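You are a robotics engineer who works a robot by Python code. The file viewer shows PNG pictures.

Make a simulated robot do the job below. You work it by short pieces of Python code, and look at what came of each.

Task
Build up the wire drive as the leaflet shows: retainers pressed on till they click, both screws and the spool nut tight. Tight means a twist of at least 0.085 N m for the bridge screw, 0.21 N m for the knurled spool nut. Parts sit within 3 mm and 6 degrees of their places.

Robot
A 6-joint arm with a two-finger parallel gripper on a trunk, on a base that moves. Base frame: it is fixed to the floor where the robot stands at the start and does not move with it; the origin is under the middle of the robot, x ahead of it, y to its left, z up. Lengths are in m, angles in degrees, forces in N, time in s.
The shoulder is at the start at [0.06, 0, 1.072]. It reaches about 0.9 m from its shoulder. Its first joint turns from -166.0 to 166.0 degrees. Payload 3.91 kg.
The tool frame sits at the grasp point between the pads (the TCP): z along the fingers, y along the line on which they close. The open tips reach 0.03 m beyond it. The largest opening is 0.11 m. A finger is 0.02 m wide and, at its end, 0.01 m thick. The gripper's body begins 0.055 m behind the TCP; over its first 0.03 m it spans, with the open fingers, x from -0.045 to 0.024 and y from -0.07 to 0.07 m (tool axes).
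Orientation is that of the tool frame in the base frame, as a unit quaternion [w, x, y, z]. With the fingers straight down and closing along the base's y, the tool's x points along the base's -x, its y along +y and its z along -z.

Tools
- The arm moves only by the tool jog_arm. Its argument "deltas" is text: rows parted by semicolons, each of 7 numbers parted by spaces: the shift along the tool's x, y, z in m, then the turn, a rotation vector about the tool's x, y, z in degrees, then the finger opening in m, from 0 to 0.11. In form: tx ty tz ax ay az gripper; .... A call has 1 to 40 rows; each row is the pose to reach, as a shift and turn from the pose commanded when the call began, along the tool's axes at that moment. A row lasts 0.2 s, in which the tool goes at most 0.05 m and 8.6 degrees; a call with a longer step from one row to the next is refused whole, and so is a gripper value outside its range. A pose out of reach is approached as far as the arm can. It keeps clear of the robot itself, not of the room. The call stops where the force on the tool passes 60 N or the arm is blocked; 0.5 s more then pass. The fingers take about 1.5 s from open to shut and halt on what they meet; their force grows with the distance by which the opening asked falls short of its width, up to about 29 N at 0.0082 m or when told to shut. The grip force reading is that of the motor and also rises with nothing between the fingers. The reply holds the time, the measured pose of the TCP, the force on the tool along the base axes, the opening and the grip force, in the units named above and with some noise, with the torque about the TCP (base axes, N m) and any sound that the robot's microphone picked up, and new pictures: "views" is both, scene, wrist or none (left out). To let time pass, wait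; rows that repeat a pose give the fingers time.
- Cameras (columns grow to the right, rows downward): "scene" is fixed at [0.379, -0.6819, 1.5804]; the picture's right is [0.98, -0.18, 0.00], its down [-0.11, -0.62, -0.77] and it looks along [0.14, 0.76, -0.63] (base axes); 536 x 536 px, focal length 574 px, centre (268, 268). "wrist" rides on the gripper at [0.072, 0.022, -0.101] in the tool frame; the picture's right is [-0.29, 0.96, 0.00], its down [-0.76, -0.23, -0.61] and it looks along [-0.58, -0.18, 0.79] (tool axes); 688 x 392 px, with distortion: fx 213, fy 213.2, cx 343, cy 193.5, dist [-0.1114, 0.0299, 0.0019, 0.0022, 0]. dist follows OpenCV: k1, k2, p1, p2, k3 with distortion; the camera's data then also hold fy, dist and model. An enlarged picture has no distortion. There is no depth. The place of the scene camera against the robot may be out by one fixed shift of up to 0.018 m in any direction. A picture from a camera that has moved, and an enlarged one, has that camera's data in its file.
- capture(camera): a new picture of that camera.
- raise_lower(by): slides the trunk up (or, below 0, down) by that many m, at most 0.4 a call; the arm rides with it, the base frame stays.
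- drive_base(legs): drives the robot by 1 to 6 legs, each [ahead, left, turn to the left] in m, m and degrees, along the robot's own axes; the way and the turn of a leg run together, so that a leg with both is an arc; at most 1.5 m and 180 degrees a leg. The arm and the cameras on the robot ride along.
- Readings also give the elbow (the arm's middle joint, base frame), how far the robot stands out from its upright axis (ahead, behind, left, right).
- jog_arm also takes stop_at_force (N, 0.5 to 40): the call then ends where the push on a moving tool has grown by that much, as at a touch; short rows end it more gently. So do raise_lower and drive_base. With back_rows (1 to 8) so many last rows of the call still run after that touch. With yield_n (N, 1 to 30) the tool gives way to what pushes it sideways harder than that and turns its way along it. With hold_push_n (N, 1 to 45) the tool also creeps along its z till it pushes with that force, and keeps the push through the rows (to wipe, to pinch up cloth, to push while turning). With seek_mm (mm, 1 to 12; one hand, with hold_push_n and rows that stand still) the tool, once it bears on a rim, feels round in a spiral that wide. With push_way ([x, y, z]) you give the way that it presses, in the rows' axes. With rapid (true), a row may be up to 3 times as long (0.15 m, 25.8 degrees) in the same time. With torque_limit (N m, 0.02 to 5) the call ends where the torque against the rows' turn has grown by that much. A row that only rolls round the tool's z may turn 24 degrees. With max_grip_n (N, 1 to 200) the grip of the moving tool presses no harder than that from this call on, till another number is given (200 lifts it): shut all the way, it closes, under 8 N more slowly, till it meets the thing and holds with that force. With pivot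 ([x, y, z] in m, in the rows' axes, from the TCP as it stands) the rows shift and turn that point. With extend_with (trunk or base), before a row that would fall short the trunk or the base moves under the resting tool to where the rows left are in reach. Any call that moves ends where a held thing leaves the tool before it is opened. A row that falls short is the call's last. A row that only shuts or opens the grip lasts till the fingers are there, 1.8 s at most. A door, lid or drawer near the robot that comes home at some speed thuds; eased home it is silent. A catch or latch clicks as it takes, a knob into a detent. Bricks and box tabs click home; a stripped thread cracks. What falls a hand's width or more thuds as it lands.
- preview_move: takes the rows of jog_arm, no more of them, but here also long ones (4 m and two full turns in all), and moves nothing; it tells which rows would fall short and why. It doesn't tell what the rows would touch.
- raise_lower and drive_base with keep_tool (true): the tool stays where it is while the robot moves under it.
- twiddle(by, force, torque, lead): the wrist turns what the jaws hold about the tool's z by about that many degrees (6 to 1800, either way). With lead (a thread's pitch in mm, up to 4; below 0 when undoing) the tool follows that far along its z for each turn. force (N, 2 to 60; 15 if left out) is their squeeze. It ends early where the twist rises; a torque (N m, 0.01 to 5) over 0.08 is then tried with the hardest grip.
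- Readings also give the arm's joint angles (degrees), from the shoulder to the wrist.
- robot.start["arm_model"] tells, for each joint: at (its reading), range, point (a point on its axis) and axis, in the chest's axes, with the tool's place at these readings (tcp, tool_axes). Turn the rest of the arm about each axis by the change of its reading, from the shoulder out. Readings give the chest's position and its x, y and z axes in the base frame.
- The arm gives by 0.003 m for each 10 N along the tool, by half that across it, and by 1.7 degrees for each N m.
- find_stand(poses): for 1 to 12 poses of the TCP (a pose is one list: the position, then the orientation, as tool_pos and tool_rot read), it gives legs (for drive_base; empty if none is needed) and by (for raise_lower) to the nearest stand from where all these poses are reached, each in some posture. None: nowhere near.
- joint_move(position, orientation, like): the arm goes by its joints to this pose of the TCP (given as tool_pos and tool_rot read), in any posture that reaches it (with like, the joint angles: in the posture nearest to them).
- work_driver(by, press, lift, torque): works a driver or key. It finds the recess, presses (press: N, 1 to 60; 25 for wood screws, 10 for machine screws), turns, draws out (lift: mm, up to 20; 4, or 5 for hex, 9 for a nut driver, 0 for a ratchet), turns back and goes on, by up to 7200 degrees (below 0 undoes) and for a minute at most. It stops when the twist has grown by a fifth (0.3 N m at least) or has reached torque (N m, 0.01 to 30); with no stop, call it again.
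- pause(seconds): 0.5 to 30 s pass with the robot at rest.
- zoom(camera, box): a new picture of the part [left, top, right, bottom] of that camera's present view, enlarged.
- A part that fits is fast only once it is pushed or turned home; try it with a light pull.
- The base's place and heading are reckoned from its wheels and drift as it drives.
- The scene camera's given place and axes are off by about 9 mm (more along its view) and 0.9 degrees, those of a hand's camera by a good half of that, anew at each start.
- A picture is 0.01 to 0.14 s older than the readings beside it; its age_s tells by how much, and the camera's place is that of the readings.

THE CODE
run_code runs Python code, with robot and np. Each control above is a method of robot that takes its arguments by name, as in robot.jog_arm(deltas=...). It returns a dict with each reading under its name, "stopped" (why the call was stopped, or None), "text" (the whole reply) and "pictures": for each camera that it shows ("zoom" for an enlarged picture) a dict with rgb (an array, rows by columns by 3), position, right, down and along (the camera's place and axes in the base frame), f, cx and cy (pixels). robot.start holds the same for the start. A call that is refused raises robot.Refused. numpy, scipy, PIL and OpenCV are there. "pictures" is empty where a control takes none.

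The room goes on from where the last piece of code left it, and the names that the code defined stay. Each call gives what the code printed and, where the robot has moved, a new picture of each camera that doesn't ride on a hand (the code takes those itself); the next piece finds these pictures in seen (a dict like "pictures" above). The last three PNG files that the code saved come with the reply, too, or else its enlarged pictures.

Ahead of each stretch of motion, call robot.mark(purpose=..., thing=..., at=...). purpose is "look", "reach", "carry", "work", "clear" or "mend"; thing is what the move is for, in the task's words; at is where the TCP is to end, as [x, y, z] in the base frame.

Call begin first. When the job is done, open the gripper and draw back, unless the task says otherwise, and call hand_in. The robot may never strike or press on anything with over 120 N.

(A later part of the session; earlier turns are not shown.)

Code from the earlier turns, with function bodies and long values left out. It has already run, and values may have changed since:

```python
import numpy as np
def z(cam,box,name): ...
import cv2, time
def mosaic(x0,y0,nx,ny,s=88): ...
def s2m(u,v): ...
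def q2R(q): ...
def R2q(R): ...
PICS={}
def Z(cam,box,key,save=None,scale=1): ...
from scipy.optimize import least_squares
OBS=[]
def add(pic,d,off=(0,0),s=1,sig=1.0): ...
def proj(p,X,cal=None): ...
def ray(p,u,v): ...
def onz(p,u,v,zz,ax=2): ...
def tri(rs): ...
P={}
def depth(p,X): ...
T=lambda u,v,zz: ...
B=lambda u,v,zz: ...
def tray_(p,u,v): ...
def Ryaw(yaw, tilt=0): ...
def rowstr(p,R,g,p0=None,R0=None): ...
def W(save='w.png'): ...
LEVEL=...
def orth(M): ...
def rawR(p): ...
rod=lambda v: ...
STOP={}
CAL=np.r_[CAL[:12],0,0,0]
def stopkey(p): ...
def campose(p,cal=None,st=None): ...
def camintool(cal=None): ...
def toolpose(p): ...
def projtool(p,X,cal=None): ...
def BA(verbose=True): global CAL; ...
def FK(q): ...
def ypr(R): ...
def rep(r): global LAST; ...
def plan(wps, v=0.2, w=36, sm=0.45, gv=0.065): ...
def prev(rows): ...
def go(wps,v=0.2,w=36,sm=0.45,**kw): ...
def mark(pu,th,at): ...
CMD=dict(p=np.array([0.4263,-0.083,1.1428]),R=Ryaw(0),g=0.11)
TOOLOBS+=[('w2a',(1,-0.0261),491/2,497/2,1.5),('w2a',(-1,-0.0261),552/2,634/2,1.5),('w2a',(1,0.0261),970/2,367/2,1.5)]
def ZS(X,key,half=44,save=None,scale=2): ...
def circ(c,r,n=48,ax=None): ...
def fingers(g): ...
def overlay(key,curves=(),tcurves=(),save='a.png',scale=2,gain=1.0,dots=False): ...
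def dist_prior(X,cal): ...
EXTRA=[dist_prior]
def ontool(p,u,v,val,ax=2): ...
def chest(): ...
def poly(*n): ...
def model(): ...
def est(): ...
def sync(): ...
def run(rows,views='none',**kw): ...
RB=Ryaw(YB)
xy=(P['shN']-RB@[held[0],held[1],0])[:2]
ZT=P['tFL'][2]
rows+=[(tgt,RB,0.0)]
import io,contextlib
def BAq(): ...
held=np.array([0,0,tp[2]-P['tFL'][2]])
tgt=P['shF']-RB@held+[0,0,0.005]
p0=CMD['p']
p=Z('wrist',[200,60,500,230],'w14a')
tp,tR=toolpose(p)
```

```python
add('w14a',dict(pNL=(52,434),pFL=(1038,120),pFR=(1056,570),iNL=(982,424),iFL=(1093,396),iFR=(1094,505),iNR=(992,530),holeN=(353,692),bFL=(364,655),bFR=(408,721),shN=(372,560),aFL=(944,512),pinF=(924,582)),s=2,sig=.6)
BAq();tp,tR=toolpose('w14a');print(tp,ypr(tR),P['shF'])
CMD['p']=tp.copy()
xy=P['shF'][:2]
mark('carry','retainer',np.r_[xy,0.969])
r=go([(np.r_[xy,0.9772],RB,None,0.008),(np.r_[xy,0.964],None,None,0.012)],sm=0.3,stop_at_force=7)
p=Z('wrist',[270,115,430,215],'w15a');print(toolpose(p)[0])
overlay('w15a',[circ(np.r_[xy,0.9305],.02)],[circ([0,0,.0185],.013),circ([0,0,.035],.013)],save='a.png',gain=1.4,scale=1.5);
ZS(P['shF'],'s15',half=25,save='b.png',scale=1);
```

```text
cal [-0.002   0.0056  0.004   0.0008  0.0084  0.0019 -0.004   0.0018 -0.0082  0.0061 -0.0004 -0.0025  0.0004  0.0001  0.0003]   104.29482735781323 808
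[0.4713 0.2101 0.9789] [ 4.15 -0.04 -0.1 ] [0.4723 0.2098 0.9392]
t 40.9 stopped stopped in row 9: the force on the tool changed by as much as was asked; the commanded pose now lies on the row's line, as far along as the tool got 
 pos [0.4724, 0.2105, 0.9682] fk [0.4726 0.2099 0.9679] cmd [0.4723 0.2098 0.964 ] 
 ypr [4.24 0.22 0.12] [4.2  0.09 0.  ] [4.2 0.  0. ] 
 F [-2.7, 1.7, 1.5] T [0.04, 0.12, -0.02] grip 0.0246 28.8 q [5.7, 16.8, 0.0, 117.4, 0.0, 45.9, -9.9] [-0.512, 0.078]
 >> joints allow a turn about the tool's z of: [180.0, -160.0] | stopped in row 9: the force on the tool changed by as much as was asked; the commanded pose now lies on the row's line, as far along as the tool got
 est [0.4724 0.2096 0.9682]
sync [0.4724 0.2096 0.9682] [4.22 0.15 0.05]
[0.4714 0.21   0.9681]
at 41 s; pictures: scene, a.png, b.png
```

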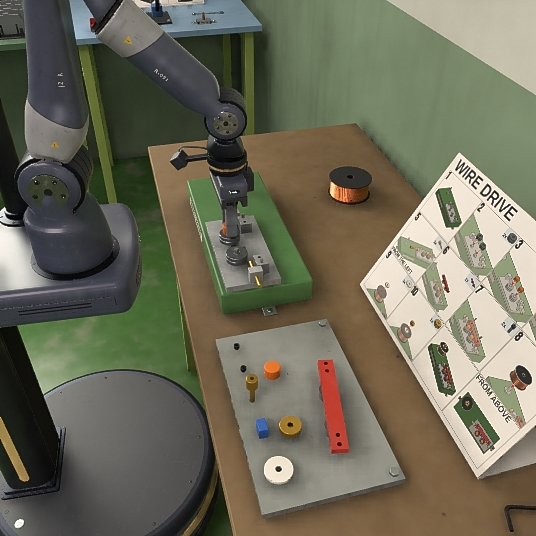

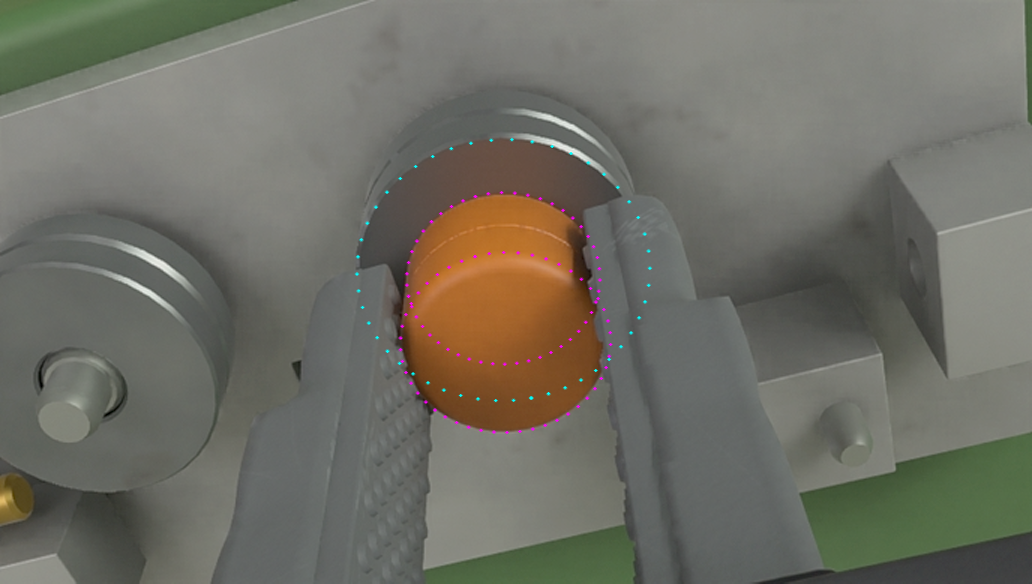

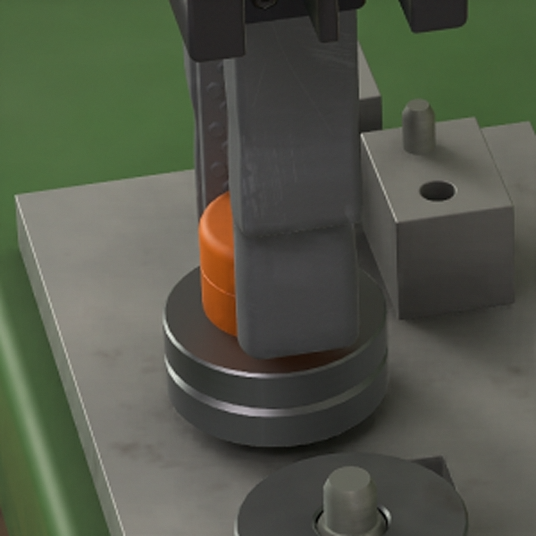

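```python
CMD['p']=np.r_[xy,0.968];CMD['R']=RB
mark('work','retainer',np.r_[xy,0.966])
xy2=xy+[-0.0003,0.0002]
r=go([(np.r_[xy2,0.956],RB,None,0.01)],sm=0.2,stop_at_force=24)
p=Z('wrist',[270,115,430,215],'w16a');print(toolpose(p)[0])
overlay('w16a',[circ(np.r_[xy,0.9305],.02)],[circ([0,0,.0185],.013),circ([0,0,.035],.013)],save='a.png',gain=1.4,scale=1.5);
ZS(P['shF'],'s16',half=25,save='b.png',scale=1);
```

```text
t 42.8 stopped None 
 pos [0.4725, 0.2108, 0.9621] fk [0.4727 0.2104 0.9617] cmd [0.472 0.21  0.956] 
 ypr [ 4.13 -0.11 -0.  ] [ 4.3  -0.   -0.01] [4.2 0.  0. ] 
 F [-3.4, 2.0, 21.5] T [0.09, 0.12, 0.05] grip 0.0246 29.6 q [5.6, 17.7, 0.0, 117.8, 0.0, 44.5, -9.9] [-0.512, 0.078]
 >> joints allow a turn about the tool's z of: [180.0, -160.0] | heard: snap
 est [0.4725 0.2101 0.9621]
[0.4724 0.21   0.9624]
at 43 s; pictures: scene, a.png, b.png
```

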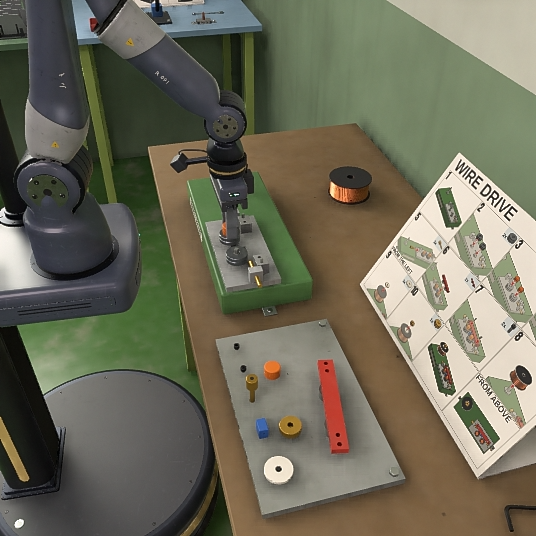

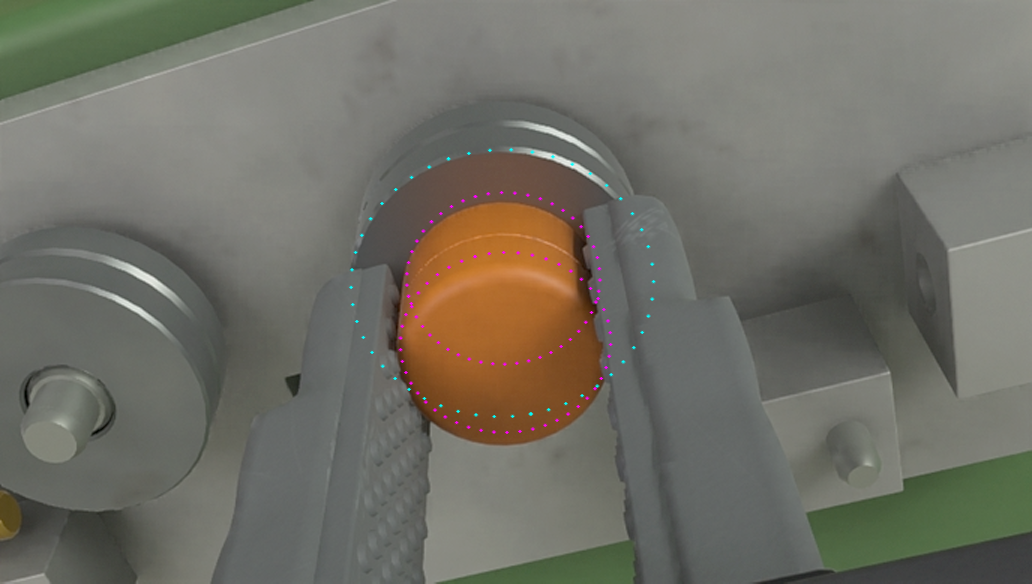

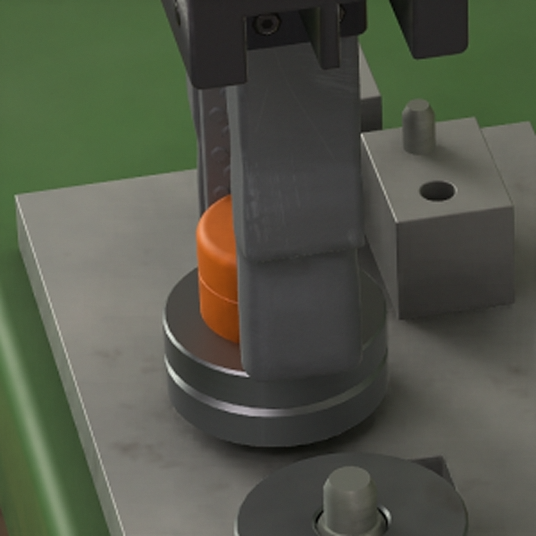

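```python
tg=np.r_[xy2+[-0.0003,0],0.9642]
mark('work','retainer',tg)
rows=plan([(tg,RB,None,0.02)],sm=0.2)
r=run(rows)
ZS(P['shF'],'s17',half=25,save='b.png',scale=1);
```

```text
t 43.8 stopped None 
 pos [0.4725, 0.2108, 0.9621] fk [0.4719 0.21   0.9624] cmd [0.4717 0.21   0.9642] 
 ypr [ 4.13 -0.11 -0.  ] [ 4.16 -0.03  0.12] [4.2 0.  0. ] 
 F [0.6, 4.8, -6.6] T [0.12, -0.06, 0.03] grip 0.0246 29.4 q [5.8, 17.5, 0.0, 117.9, 0.2, 44.6, -10.1] [-0.512, 0.078]
 >> joints allow a turn about the tool's z of: [180.0, -160.0]
 est [0.4719 0.2098 0.9625]
at 44 s; pictures: scene, b.png
```

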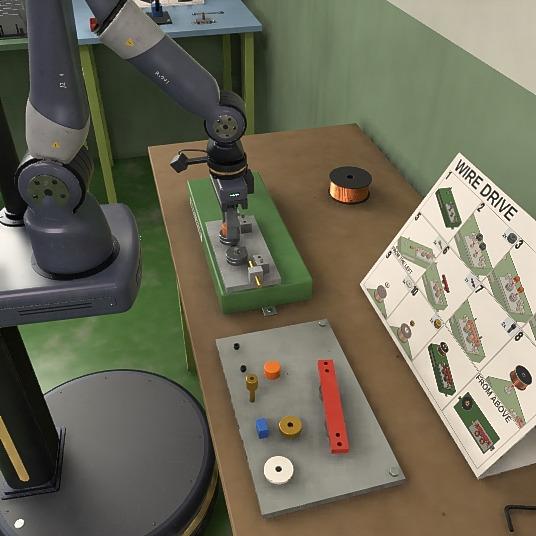

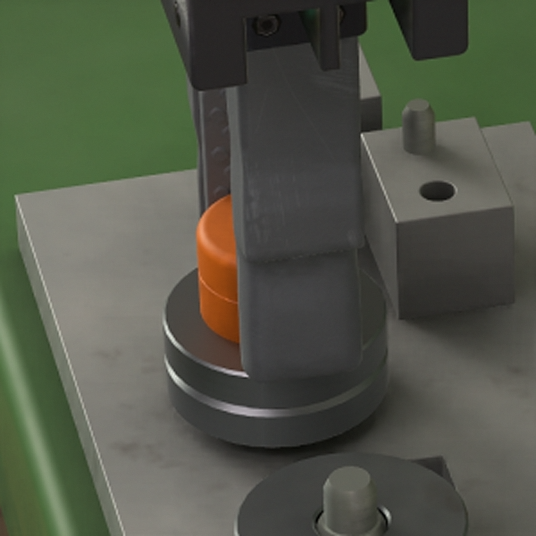

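```python
ZT=P['tFL'][2];print(P['ret2'],ZT)
p0=CMD['p'];tgt=np.r_[P['ret2'][:2],ZT+0.0355]
mark('clear','retainer',p0)
run([(p0,RB,0.038)])
mark('reach','second retainer',tgt)
rows=plan([(np.r_[p0[:2],1.0],None,None,0.12),([0.488,0.02,0.995],None,None),(tgt+[0,0,0.055],None,None),(tgt+[0,0,0.02],None,None,0.1),(tgt,None,None,0.05)],v=0.2)
rows+=[(tgt,RB,0.0)]
r=run(rows)
p=Z('wrist',[270,115,430,215],'w18a');print(toolpose(p)[0])
overlay('w18a',[[P['sp1']],[P['tube']]],[circ([0,0,.0185],.013),circ([0,0,.035],.013)],save='a.png',gain=1.4);
Z('wrist',[170,20,500,230],'w18b','c.png',2);
```

```text
[ 0.4984 -0.0885  0.8763] 0.85996512699204
t 45.2 stopped None 
 pos [0.4713, 0.2095, 0.9617] fk [0.4728 0.2099 0.9623] cmd [0.4717 0.21   0.9642] 
 ypr [ 4.13 -0.12  0.11] [ 4.26 -0.13  0.11] [4.2 0.  0. ] 
 F [-0.1, 0.8, 0.7] T [0.01, -0.01, -0.03] grip 0.0376 0.1 q [5.8, 17.6, 0.0, 117.8, 0.2, 44.5, -10.2] [-0.512, 0.078]
 >> mean force: [-0.14, 0.88, 1.21] | joints allow a turn about the tool's z of: [180.0, -160.0]
 est [0.4721 0.2093 0.9623]
t 49.3 stopped None 
 pos [0.5008, -0.0903, 0.8951] fk [ 0.4994 -0.0898  0.895 ] cmd [ 0.4984 -0.0885  0.8955] 
 ypr [ 4.13 -0.01  0.23] [4.33 0.   0.11] [4.2 0.  0. ] 
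 F [0.1, 1.1, 0.2] T [-0.04, 0.0, 0.01] grip 0.0249 29.1 q [45.7, 44.8, 0.0, 88.2, 0.1, 47.1, -50.1] [-0.512, 0.078]
 >> joints allow a turn about the tool's z of: [220.0, -120.0]
 est [ 0.4997 -0.0905  0.8952]
[ 0.4998 -0.0909  0.8942]
at 49 s; pictures: scene, a.png, c.png
```

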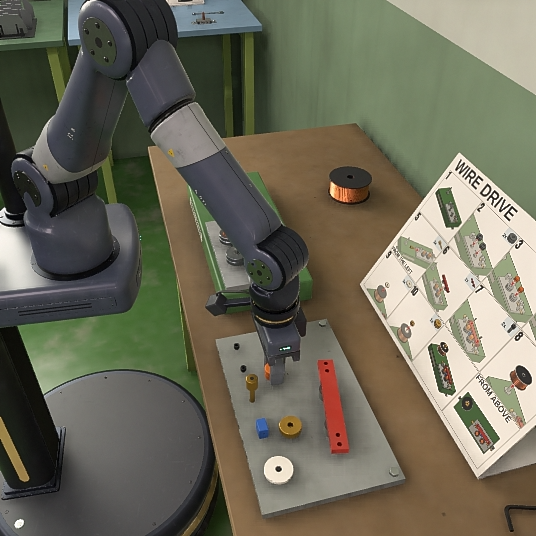

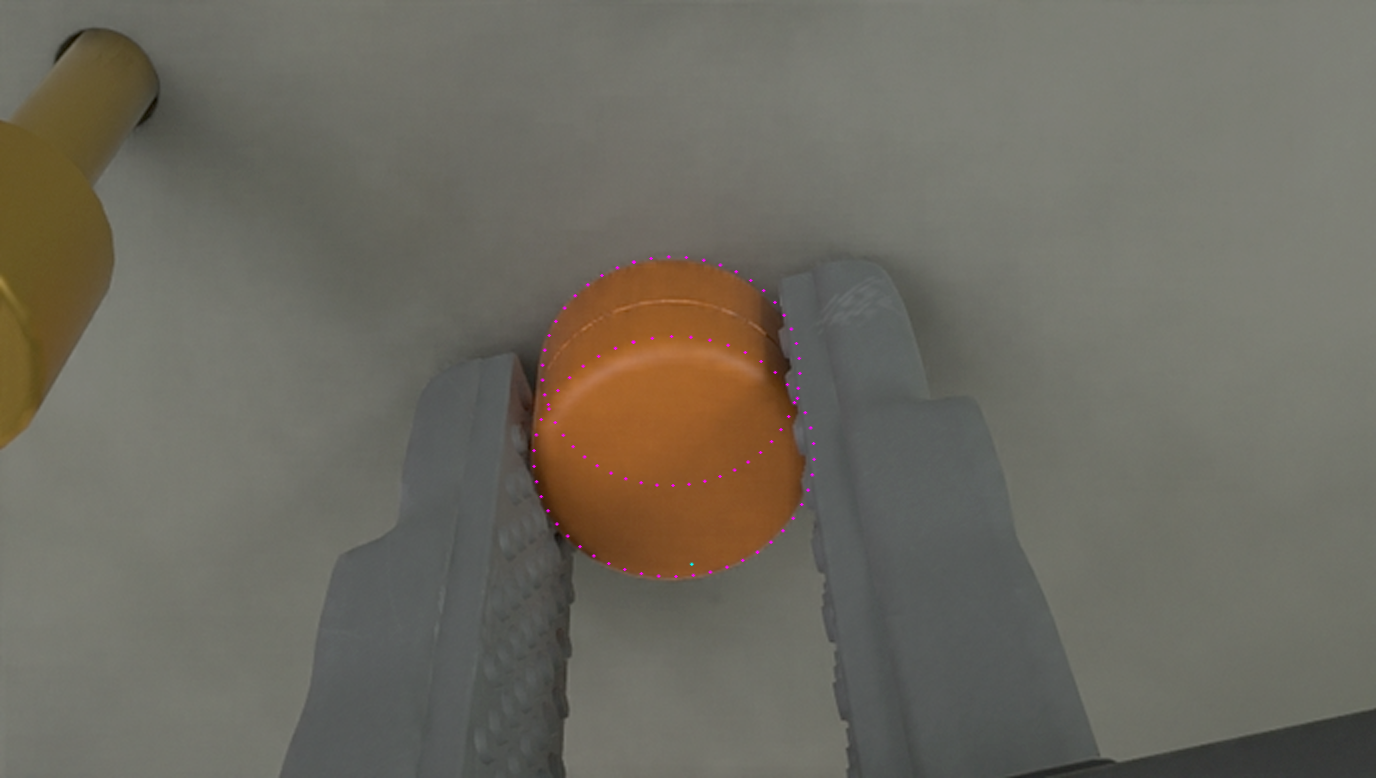

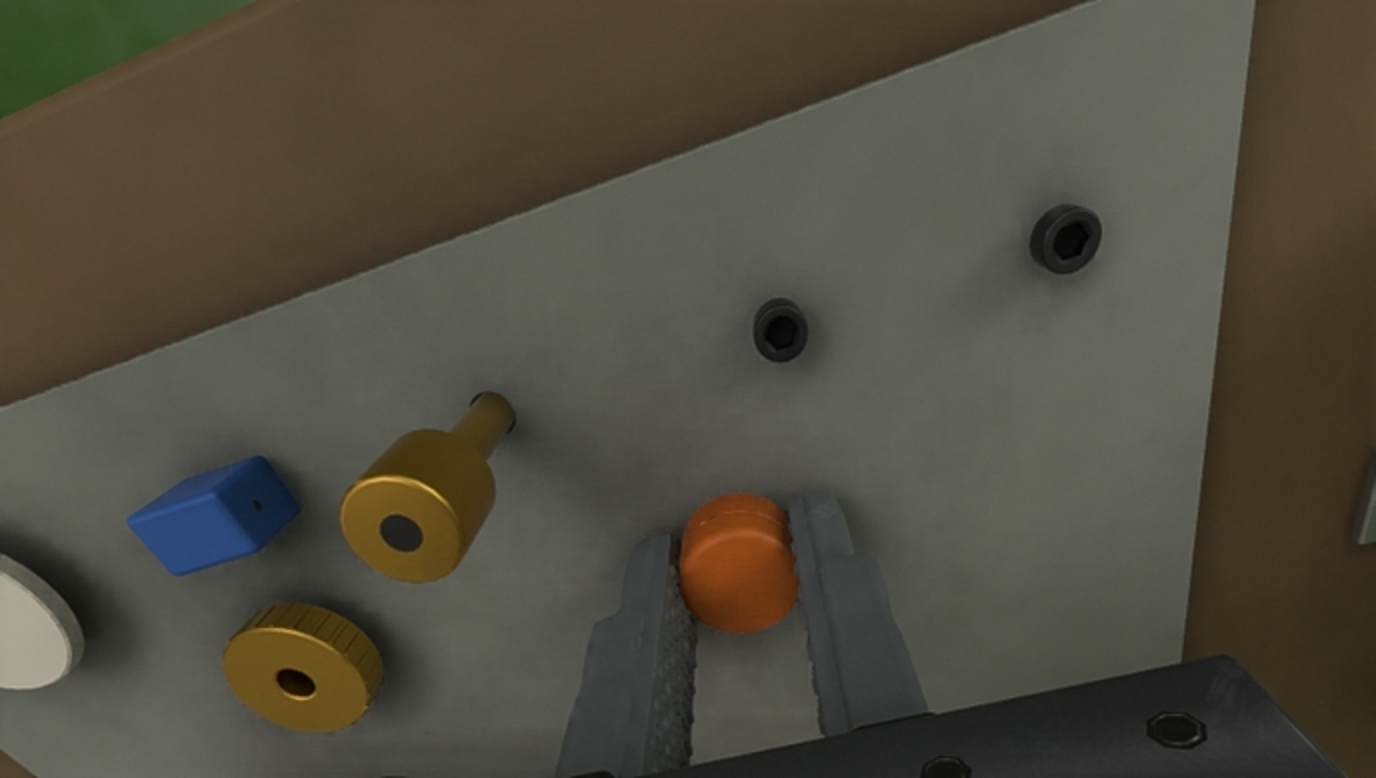

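```python
add('w18b',dict(s1=(1072,241),s2=(781,334),tube=(401,533),nut=(295,684),bdotF=(258,506)),s=2,sig=.5)
add('w9b',dict(bdotF=(753,405)),s=2,sig=1);add('w2b',dict(bdotF=(615,185)),s=2,sig=.5)
BAq();tp,tR=toolpose('w18a');print(tp,P['tFL'],P['ret2'],P['tube'],P['bdotF'])
held=np.array([0.0003,-0.0003,tp[2]-P['tFL'][2]])
CMD['p']=CMD['p']+[0.0003,-0.001,-0.0008]
tgt=P['shN']-RB@held+[0,0,0.006]
mark('carry','second retainer',tgt)
p0=CMD['p']
r=go([(np.r_[p0[:2],0.93],RB,None,0.1),([p0[0]-.008,p0[1]+0.085,0.995],None,None),(np.r_[tgt[:2],0.995],None,None),(tgt,None,None,0.04)],v=0.16)
p=Z('wrist',[200,60,500,230],'w19a')
tp,tR=toolpose(p);print(tp,P['shN'])
overlay('w19a',model(),[circ([0,0,.0185],.013),circ([0,0,.035],.013)],save='a.png',gain=1.4);
```

```text
cal [-0.0016  0.0057  0.004   0.0009  0.008   0.0015 -0.0041  0.0018 -0.0082  0.0062  0.0001 -0.0029  0.0004  0.0001  0.0003]   106.57492516201738 831
[ 0.4991 -0.0909  0.8943] [0.4184 0.0035 0.8599] [ 0.4986 -0.0885  0.8763] [ 0.4587 -0.1338  0.9113] [ 0.4625 -0.183   0.8723]
t 52.9 stopped None 
 pos [0.4774, 0.1463, 0.9784] fk [0.4763 0.147  0.9792] cmd [0.4777 0.1465 0.9795] 
 ypr [ 4.13 -0.    0.11] [4.17 0.03 0.16] [4.2 0.  0. ] 
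 F [-0.2, -0.8, -0.1] T [0.02, 0.05, 0.02] grip 0.0249 29.0 q [17.3, 17.3, 0.0, 113.9, 0.2, 48.9, -21.6] [-0.512, 0.078]
 >> joints allow a turn about the tool's z of: [190.0, -150.0]
 est [0.4765 0.1462 0.9791]
[0.4762 0.1467 0.9808] [0.4775 0.1462 0.9391]
at 53 s; pictures: scene, a.png
```

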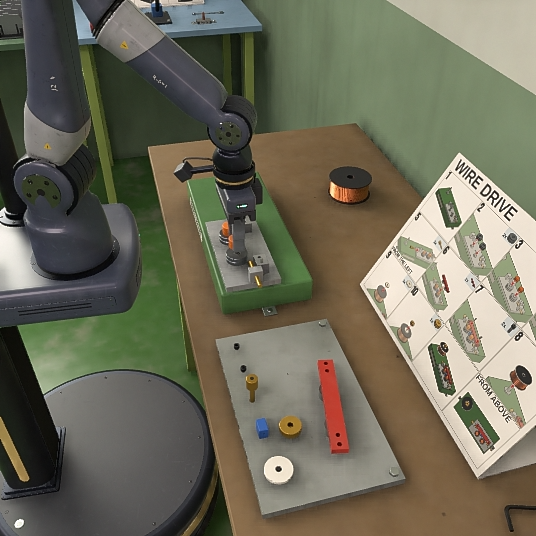

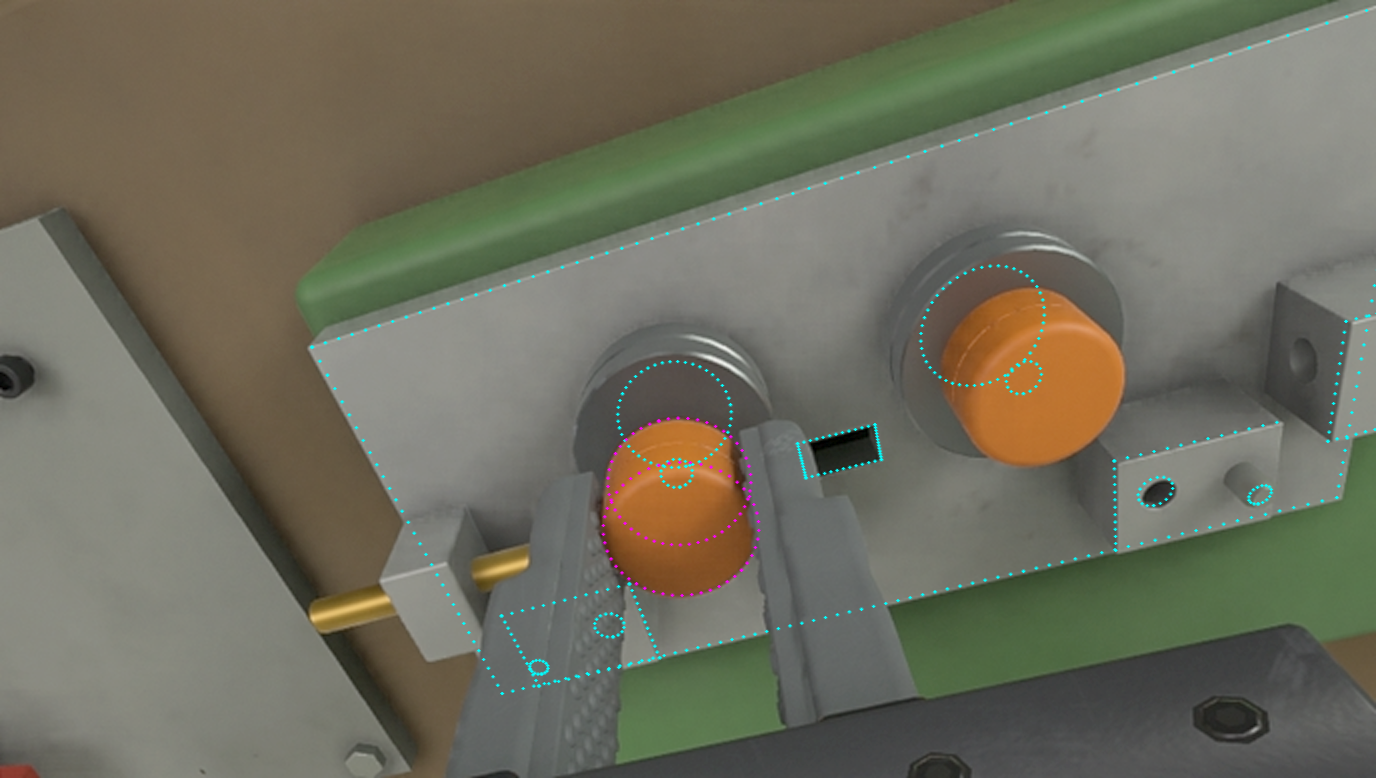

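```python
add('w19a',dict(pNL=(310,348),tFL=(38,217),holeF=(1159,494),aNL=(1118,462),aNR=(1119,552),aFL=(1283,424),pinF=(1266,497),pFR=(1344,498),inl=(1302,360),iNL=(1353,321),iNR=(1337,441),kFL=(877,425),kFR=(882,461),boltF=(365,762),bFR=(660,660)),s=2,sig=.6)
BAq();tp,tR=toolpose('w19a');print(tp,ypr(tR),P['shN'])
CMD['p']=tp.copy()
held=np.array([0.0002,-0.0004,0.0345])
xy=(P['shN']-RB@held)[:2]
mark('carry','second retainer',np.r_[xy,0.967])
r=go([(np.r_[xy,0.9765],RB,None,0.008),(np.r_[xy,0.962],None,None,0.012)],sm=0.3,stop_at_force=7)
zz=CMD['p'][2]
if zz<0.969:
    CMD['p']=np.r_[xy,zz];CMD['R']=RB
    mark('work','second retainer',np.r_[xy,zz-.002])
    r=go([(np.r_[xy,zz-0.009],RB,None,0.01)],sm=0.2,stop_at_force=24)
p=Z('wrist',[270,115,430,215],'w20a');print(toolpose(p)[0])
overlay('w20a',[circ(np.r_[P['shN'][:2],0.9305],.02)],[circ([0,0,.0185],.013),circ([0,0,.035],.013)],save='a.png',gain=1.4,scale=1.5);
ZS(P['shN'],'s20',half=25,save='b.png',scale=1);
```

```text
cal [-0.0015  0.0057  0.004   0.0009  0.008   0.0015 -0.0041  0.0018 -0.0082  0.0061 -0.     -0.003   0.0004  0.0001  0.0003]   115.14053597343752 867
[0.4766 0.1466 0.9794] [ 4.17 -0.14  0.11] [0.4775 0.1462 0.9392]
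t 54.8 stopped stopped in row 7: the force on the tool changed by as much as was asked; the commanded pose now lies on the row's line, as far along as the tool got 
 pos [0.4785, 0.1481, 0.973] fk [0.4787 0.1477 0.9731] cmd [0.4776 0.1466 0.962 ] 
 ypr [ 4.13 -0.    0.11] [4.23 0.06 0.09] [4.2 0.  0. ] 
 F [-0.8, 0.4, 1.3] T [0.0, 0.03, 0.02] grip 0.0249 29.0 q [17.0, 18.4, 0.0, 113.9, 0.1, 47.8, -21.3] [-0.512, 0.078]
 >> joints allow a turn about the tool's z of: [190.0, -150.0] | stopped in row 7: the force on the tool changed by as much as was asked; the commanded pose now lies on the row's line, as far along as the tool got
 est [0.4784 0.1473 0.9733]
sync [0.4784 0.1473 0.9733] [4.19 0.04 0.1 ]
[0.4778 0.1478 0.9733]
at 55 s; pictures: scene, a.png, b.png
```

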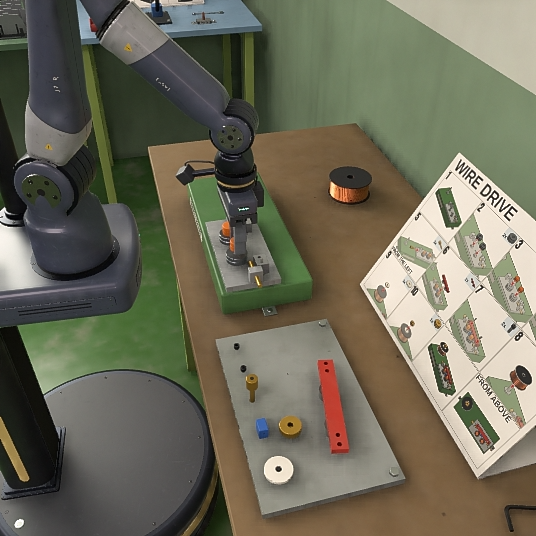

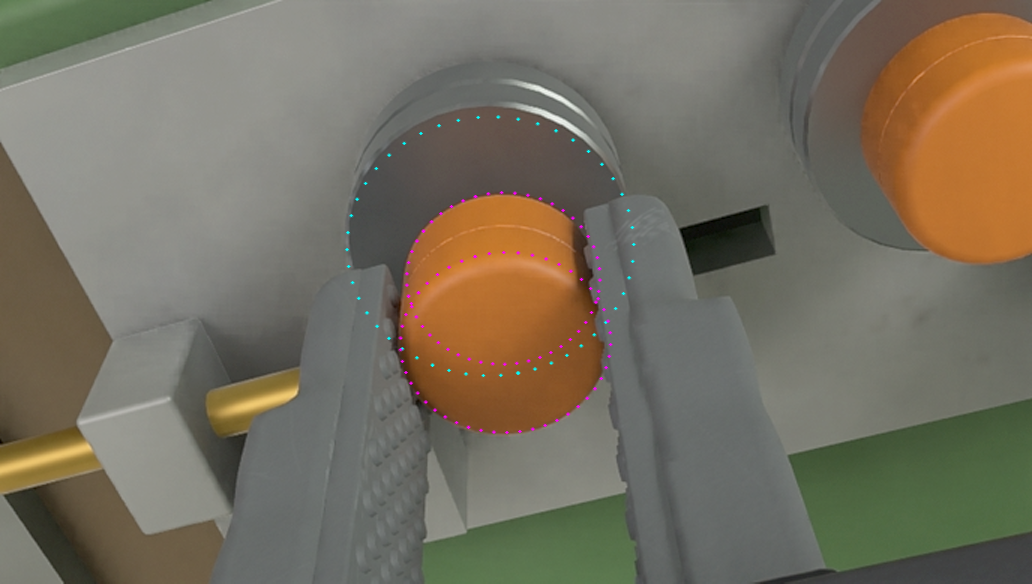

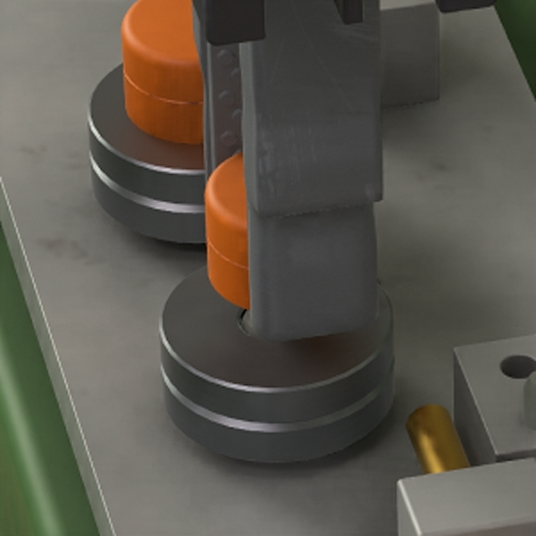

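```python
CMD['p']=np.array([0.4786,0.1474,0.9733]);CMD['R']=RB
mark('carry','second retainer',np.r_[xy,0.967])
r=go([(np.r_[xy,0.9735],RB,None,0.004),(np.r_[xy,0.962],None,None,0.012)],sm=0.2,stop_at_force=7)
zz=CMD['p'][2]
if zz<0.969:
    CMD['p']=np.r_[xy,zz];CMD['R']=RB
    mark('work','second retainer',np.r_[xy,zz-.002])
    r=go([(np.r_[xy,zz-0.009],RB,None,0.01)],sm=0.2,stop_at_force=24)
p=Z('wrist',[270,115,430,215],'w21a');print(toolpose(p)[0])
overlay('w21a',[circ(np.r_[P['shN'][:2],0.9305],.02)],[circ([0,0,.0185],.013),circ([0,0,.035],.013)],save='a.png',gain=1.4,scale=1.5);
ZS(P['shN'],'s21',half=25,save='b.png',scale=1);
```

```text
t 57.0 stopped stopped in row 8: the force on the tool changed by as much as was asked; the commanded pose now lies on the row's line, as far along as the tool got 
 pos [0.4771, 0.1473, 0.9663] fk [0.4778 0.1474 0.9663] cmd [0.4776 0.1466 0.962 ] 
 ypr [ 4.13 -0.    0.11] [ 4.33 -0.03  0.05] [4.2 0.  0. ] 
 F [-0.8, -1.1, 1.9] T [0.0, 0.02, -0.02] grip 0.0249 28.5 q [17.1, 19.2, 0.0, 114.5, 0.1, 46.3, -21.5] [-0.512, 0.078]
 >> joints allow a turn about the tool's z of: [190.0, -150.0] | stopped in row 8: the force on the tool changed by as much as was asked; the commanded pose now lies on the row's line, as far along as the tool got
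 est [0.4773 0.1469 0.9665]
sync [0.4773 0.1469 0.9665] [ 4.25 -0.02  0.08]
t 58.5 stopped None 
 pos [0.4767, 0.1472, 0.961] fk [0.4785 0.1466 0.9619] cmd [0.4776 0.1466 0.9575] 
 ypr [4.01 0.11 0.12] [4.13 0.06 0.09] [4.2 0.  0. ] 
 F [-3.0, 0.5, 18.9] T [0.02, 0.1, -0.06] grip 0.0252 28.8 q [17.2, 20.0, 0.0, 114.5, 0.1, 45.6, -21.4] [-0.512, 0.078]
 >> joints allow a turn about the tool's z of: [190.0, -150.0] | heard: snap
 est [0.4777 0.1463 0.9618]
[0.4773 0.1453 0.9627]
at 58 s; pictures: scene, a.png, b.png
```

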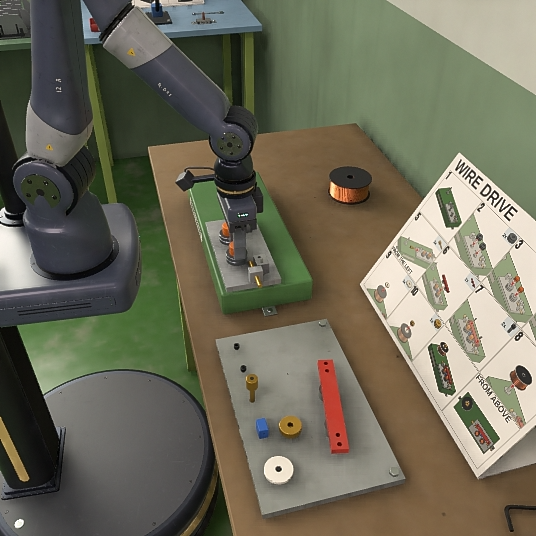

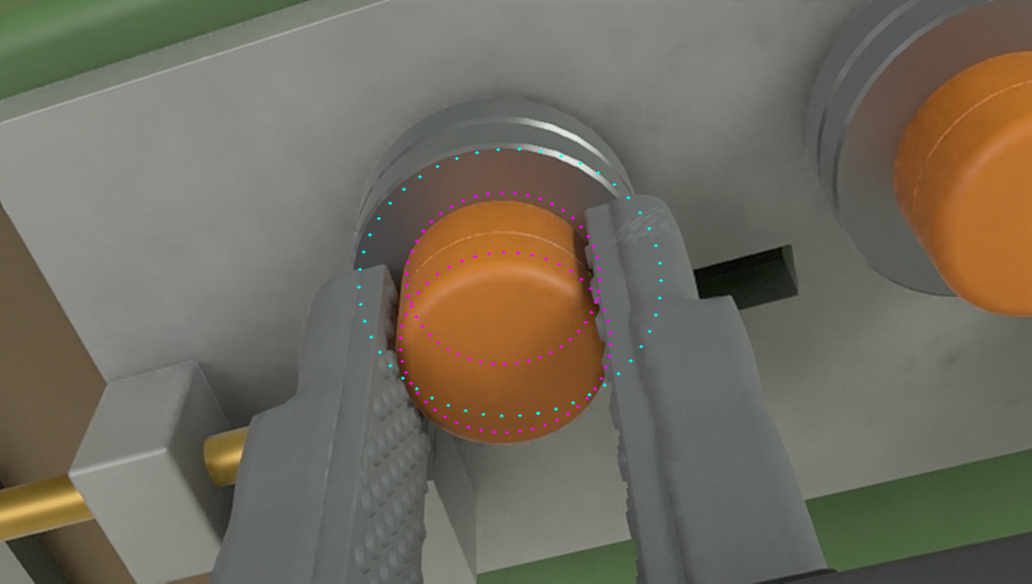

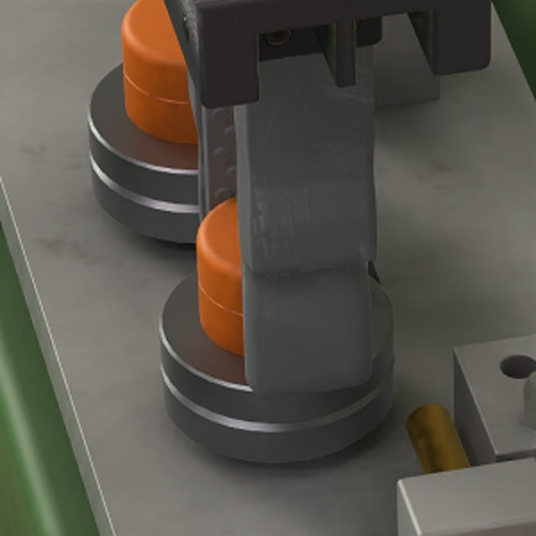

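```python
tg=np.r_[xy,0.9638]
mark('work','second retainer',tg)
r=go([(tg,RB,None,0.02)],sm=0.2)
TH=np.linspace(0,2*np.pi,72,endpoint=False);DIRS=np.c_[np.cos(TH),np.sin(TH)]
def silh(key,fn,near):
    p=PICS[key];u,v=proj(p,near);im=p['rgb'].astype(float)
    x0=int(max(u-220,0));y0=int(max(v-220,0));im=im[y0:int(v+220),x0:int(u+220)]
    f=cv2.resize(fn(im).astype(np.float32),None,fx=4,fy=4,interpolation=cv2.INTER_CUBIC)
    m=cv2.morphologyEx((f>0).astype(np.uint8),cv2.MORPH_OPEN,np.ones((5,5)))
    c=max(cv2.findContours(m,cv2.RETR_EXTERNAL,cv2.CHAIN_APPROX_NONE)[0],key=cv2.contourArea)[:,0]
    return (c+.5)/4+[x0,y0]
blue=lambda im:(im[...,2]-im[...,0])/(im.sum(-1)+30)-0.13
sph=np.random.default_rng(0).normal(size=(150,3));sph/=np.linalg.norm(sph,axis=1)[:,None]
def rbox(c,R,s,r):
    cs=np.array([[a,b,d] for a in(-1,1) for b in(-1,1) for d in(-1,1)])*(np.array(s)/2-r)
    return c+(cs[:,None]+r*sph[None]).reshape(-1,3)@R.T
Rz=lambda d:rod([0,0,np.radians(d)])
keys=['M0','w1a','w9b','w18b'];sup={k:(silh(k,blue,[0.463,-0.192,0.87])@DIRS.T).max(0) for k in keys}
def res(x):
    X=rbox(np.r_[x[:2],ZT+x[5]/2],Rz(x[2]*1000),x[3:6],x[6])
    return np.concatenate([((proj(k,X)@DIRS.T).max(0)+x[7]*1000-sup[k])*depth(k,X[0])/PICS[k]['f']*1000 for k in keys])
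ZT=P['tFL'][2]
s=least_squares(res,[0.463,-0.192,0.004,.014,.02,.02,.001,0],x_scale=1e-3);print(s.x*1000,np.sqrt((s.fun.reshape(4,-1)**2).mean(1)))
GB=s.x
K=np.mean([P[k] for k in('kNL','kNR','kFL','kFR')],0);print(K,[P[k] for k in('kNL','kNR','kFL','kFR')])
ang=lambda a,b:np.degrees(np.arctan2(*(P[b]-P[a])[1::-1]))-90
print(ang('pNL','pFL'),ang('pNR','pFR'),ang('pinN','pinF'),ang('holeN','holeF'),ang('tNL','tFL'),ang('bh4','bh1'))
```

```text
t 59.2 stopped None 
 pos [0.4767, 0.1473, 0.961] fk [0.4781 0.1473 0.9621] cmd [0.4776 0.1466 0.9638] 
 ypr [4.01 0.11 0.  ] [ 4.27  0.11 -0.04] [4.2 0.  0. ] 
 F [-3.6, -4.1, 0.1] T [-0.07, 0.01, 0.0] grip 0.0251 29.3 q [17.0, 19.9, 0.0, 114.6, -0.1, 45.6, -21.2] [-0.512, 0.078]
 >> joints allow a turn about the tool's z of: [190.0, -150.0]
 est [0.4774 0.1468 0.9619]
[ 463.2859 -193.8466    4.0079   14.0964   21.0131   20.4743    1.8067   -0.2574] [0.1061 0.2693 0.1383 0.0714]
[0.4954 0.18   0.91  ] [array([0.4914, 0.1711, 0.91  ]), array([0.5003, 0.1719, 0.9099]), array([0.4906, 0.1881, 0.91  ]), array([0.4994, 0.1888, 0.91  ])]
4.312008618411582 4.361063378396224 4.385178515237641 4.427558911003942 4.328679714450075 -7.762976110203468
at 59 s; pictures: scene
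```

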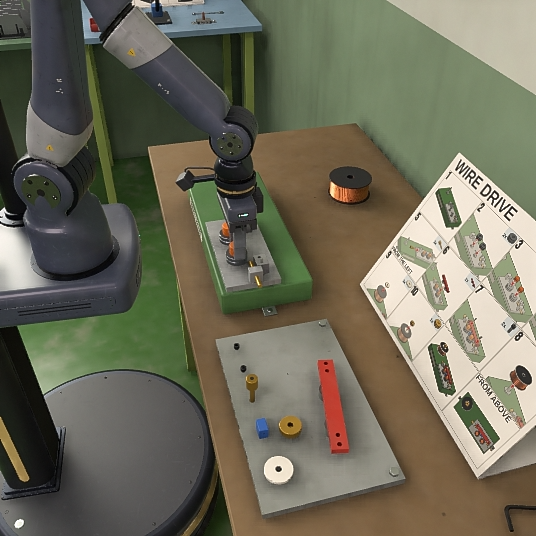

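```python
tg=np.r_[xy+[-0.0003,-0.0003],0.9658]
r=go([(tg,RB,None,0.02)],sm=0.1)
YB=4.35;RB=Ryaw(YB);RX=Ryaw(YB+90)
if r['contact_force'][2]<-3:
    p0=CMD['p'];tgt=np.r_[GB[:2],ZT+0.02+0.03+0.01]
    mark('clear','second retainer',p0)
    run([(p0,CMD['R'],0.034)])
    rows=plan([(np.r_[p0[:2],0.995],None,None,0.1),(np.r_[p0[:2]+[0,-0.01],1.005],None,None,0.1),(tgt+[0,0.02,0.07],RX,0.021),(tgt+[0,0,0.04],None,None),(tgt,None,None,0.08)],v=0.2,w=40)
    prev(rows)
    mark('reach','blue guide',tgt)
    r=run(rows)
    p=Z('wrist',[170,20,500,230],'w22a');print(toolpose(p)[0])
    overlay('w22a',[[P[k]] for k in ('wash','nut','bh3','bh4','bh1','bh2','tube','s1','s2','sp1','tNL')],fingers(0.021),save='a.png',gain=1.2)
    ZS(tgt-[0,0,.04],'s22',save='b.png',scale=1.5);
```

```text
t 59.8 stopped None 
 pos [0.4767, 0.1472, 0.9611] fk [0.4776 0.1468 0.9621] cmd [0.4773 0.1463 0.9658] 
 ypr [4.01 0.11 0.12] [4.13 0.16 0.13] [4.2 0.  0. ] 
 F [-2.8, -1.9, -6.3] T [-0.05, -0.03, -0.05] grip 0.0251 29.0 q [17.2, 19.9, 0.0, 114.6, 0.1, 45.7, -21.4] [-0.512, 0.078]
 >> joints allow a turn about the tool's z of: [190.0, -150.0]
 est [0.4771 0.1464 0.962 ]
t 61.5 stopped None 
 pos [0.4771, 0.1468, 0.9611] fk [0.4779 0.1466 0.9621] cmd [0.4773 0.1463 0.9658] 
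 ypr [4.13 0.11 0.12] [4.23 0.06 0.09] [4.2 0.  0. ] 
 F [-0.7, 0.9, 0.7] T [0.01, -0.01, -0.02] grip 0.034 0.0 q [17.2, 19.9, 0.0, 114.6, 0.1, 45.6, -21.5] [-0.511, 0.079]
 >> mean force: [-0.25, 0.0, 0.74] | joints allow a turn about the tool's z of: [190.0, -150.0]
 est [0.4774 0.1462 0.962 ]
20 rows: every row is in reach
t 66.4 stopped None 
 pos [0.4648, -0.1939, 0.9178] fk [ 0.4649 -0.1931  0.9185] cmd [ 0.4633 -0.1938  0.92  ] 
 ypr [94.46 -0.17  0.16] [94.55 -0.04  0.12] [94.35  0.    0.  ] 
 F [0.6, -0.2, 0.3] T [-0.03, 0.04, 0.01] grip 0.022 0.0 q [56.4, 49.0, 0.0, 74.3, -0.1, 56.8, -150.9] [-0.511, 0.079]
 >> joints allow a turn about the tool's z of: [320.0, -20.0]
 est [ 0.4646 -0.1939  0.9185]
[ 0.4654 -0.1943  0.9183]
at 66 s; pictures: scene, a.png, b.png
```

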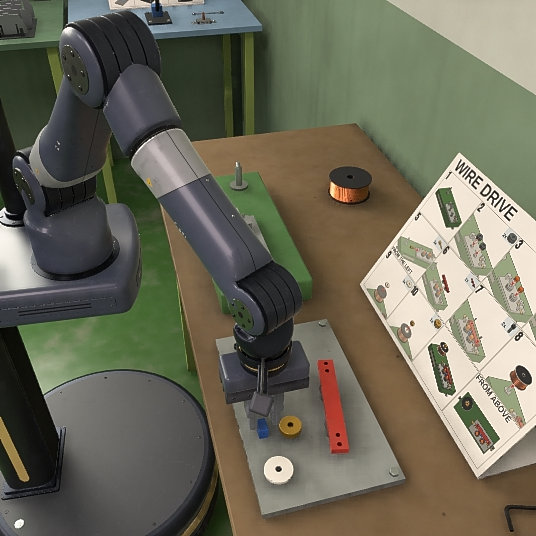

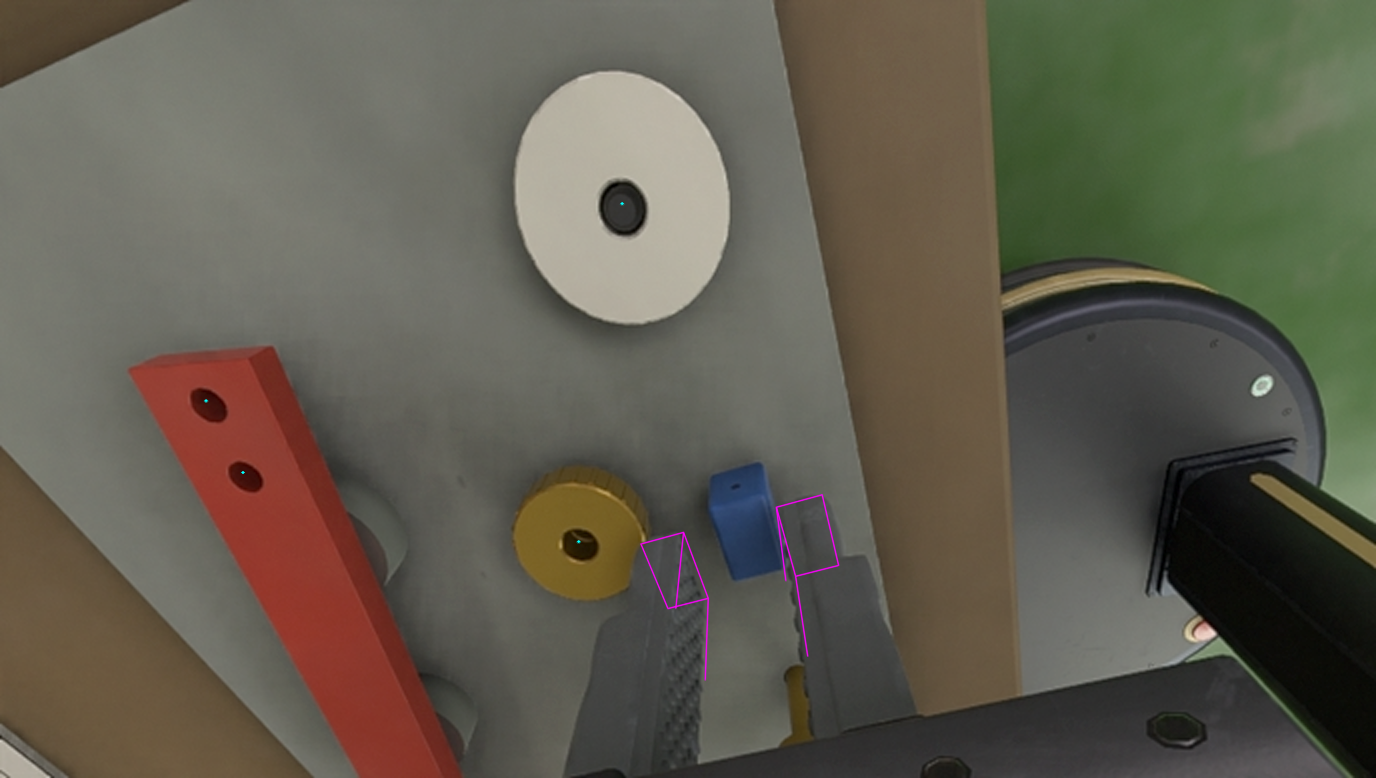

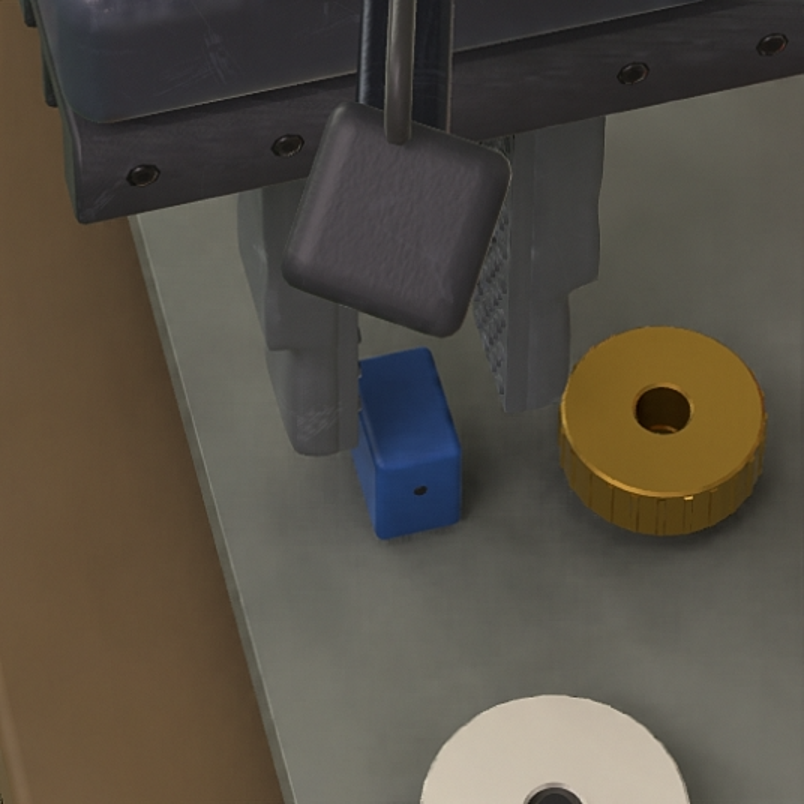

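```python
add('w22a',dict(wash=(623,209),nut=(579,546),bh4=(208,405),bh3=(245,477),bdotN=(736,486)),s=2,sig=.5)
add('s22',dict(bdotN=(420,490),nut=(663,408)),s=1.5,sig=1)
Z('wrist',[240,0,440,100],'w22b');
HANDOBS=[('s22','w22a',(1,0.011),358/1.5,447/1.5,1.5),('s22','w22a',(1,-0.011),506/1.5,414/1.5,1.5),('s2','w2a',(1,0.0261),423/2,427/2,2)]
def BA(verbose=True):
    global CAL
    names=sorted({o[1] for o in OBS}); ix={n:i for i,n in enumerate(names)}
    X0=[];NC=len(CAL)
    for n in names:
        if n in P: X0.append(P[n]);continue
        rs=[ray(o[0],o[2],o[3]) for o in OBS if o[1]==n]
        if len({tuple(np.round(r[0],2)) for r in rs})>1: X0.append(tri(rs))
        else: C,d=rs[0];X0.append(C+d*(0.93-C[2])/d[2])
    X0=np.array(X0)
    pics=sorted({o[0] for o in OBS})
    sks=sorted({stopkey(PICS[k]) for k in pics if PICS[k]['cam']=='wrist'}); NS=6*len(sks)
    ssig=np.array([[.003]*3+[.005]*3 if k==stopkey(PICS['w0a']) else [.0006]*3+[.0012]*3 for k in sks]).ravel()
    grp={k:([ix[o[1]] for o in OBS if o[0]==k],np.array([o[2:5] for o in OBS if o[0]==k])) for k in pics}
    lv=[[ix[n] for n in g if n in ix] for g in LEVEL]
    def res(x):
        cal=x[:NC];st=dict(zip(sks,x[NC:NC+NS].reshape(-1,6)));X=x[NC+NS:].reshape(-1,3)
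        r=[cal[:3]/0.014,cal[3:6]/0.015,cal[6:9]/[.004,.004,.007],cal[9:12]/0.007,cal[12:15]/[0.001,0.0007,0.001],x[NC:NC+NS]/ssig]
        for k in pics:
            i,uv=grp[k];p=PICS[k];C,R=campose(p,cal,st);y=(X[i]-C)@R
            r.append(((y[:,:2]/y[:,2:]*p['f']+[p['cx'],p['cy']]-uv[:,:2])/uv[:,2:]).ravel())
        for g in lv:
            if g: zz=X[g,2];r.append((zz-zz.mean())/0.0001)
        pad=lambda sx,y:np.array([sx*(0.009+cal[12]),y+np.sign(y)*cal[14],0.03+cal[13]])
        for k,(sx,y),u,v,s in TOOLOBS: r.append((projtool(k,pad(sx,y),cal)-[u,v])/s)
        t,Rt=camintool(cal)
        for ks,kw,(sx,y),u,v,s in HANDOBS:
            C,R=campose(PICS[kw],cal,st);r.append((proj(ks,C+R@Rt.T@(pad(sx,y)-t),cal)-[u,v])/s)
        for fn in EXTRA: r.append(np.atleast_1d(fn(lambda n:X[ix[n]],cal)))
        r.append(((X-X0)/1.0).ravel())
        return np.concatenate(r)
    x0=np.r_[CAL,np.concatenate([STOP.get(k,np.zeros(6)) for k in sks]),X0.ravel()]
    s=least_squares(res,x0,loss='soft_l1',f_scale=2,x_scale=0.001,max_nfev=25,ftol=1e-5)
    CAL=s.x[:NC]; X=s.x[NC+NS:].reshape(-1,3); STOP.update(dict(zip(sks,s.x[NC:NC+NS].reshape(-1,6))))
    for n in names: P[n]=X[ix[n]]
    print('cal',(CAL*1000).round(2),'\ncost',s.cost,len(s.fun))
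    if verbose:
        for n in names:
            e=[(o[0],np.round(np.linalg.norm(proj(o[0],P[n])-o[2:4]),1)) for o in OBS if o[1]==n]
            print(n,P[n],' '.join(f'{a}:{b}' for a,b in e if b>1))
BAq();tp,tR=toolpose('w22a');print(tp,ypr(tR))
for ks,kw,(sx,y),u,v,s in HANDOBS:
    t_,R_=toolpose(kw);print(proj(ks,t_+R_@[sx*(0.009+CAL[12]),y+np.sign(y)*CAL[14],0.03+CAL[13]])-[u,v])
ZT=P['tFL'][2]
s=least_squares(res,GB,x_scale=1e-3);print(s.x*1000,np.sqrt((s.fun.reshape(4,-1)**2).mean(1)));GB=s.x
print(P['bdotF'],P['bdotN'],(P['bdotF']+P['bdotN'])/2,ang('bdotN','bdotF'),ZT)
```

```text
cal [-1.65  4.61  3.06  1.11  7.31  1.09 -4.22  2.12 -9.94  6.2   0.66 -3.64  0.44  0.08  0.74]   117.45411269676345 896
[ 0.4648 -0.1943  0.9183] [94.46 -0.16  0.18]
[0.7347 0.1251]
[-0.0325  0.2976]
[-1.0155 -0.3055]
[ 462.6897 -193.7325    4.0548   14.0964   21.0202   20.4659    1.805    -0.259 ] [0.1019 0.2589 0.1391 0.0631]
[ 0.4619 -0.1829  0.874 ] [ 0.4634 -0.2044  0.8742] [ 0.4626 -0.1937  0.8741] 4.088148525615949 0.8616182516227894
at 66 s; pictures: 149_zoom.png
```

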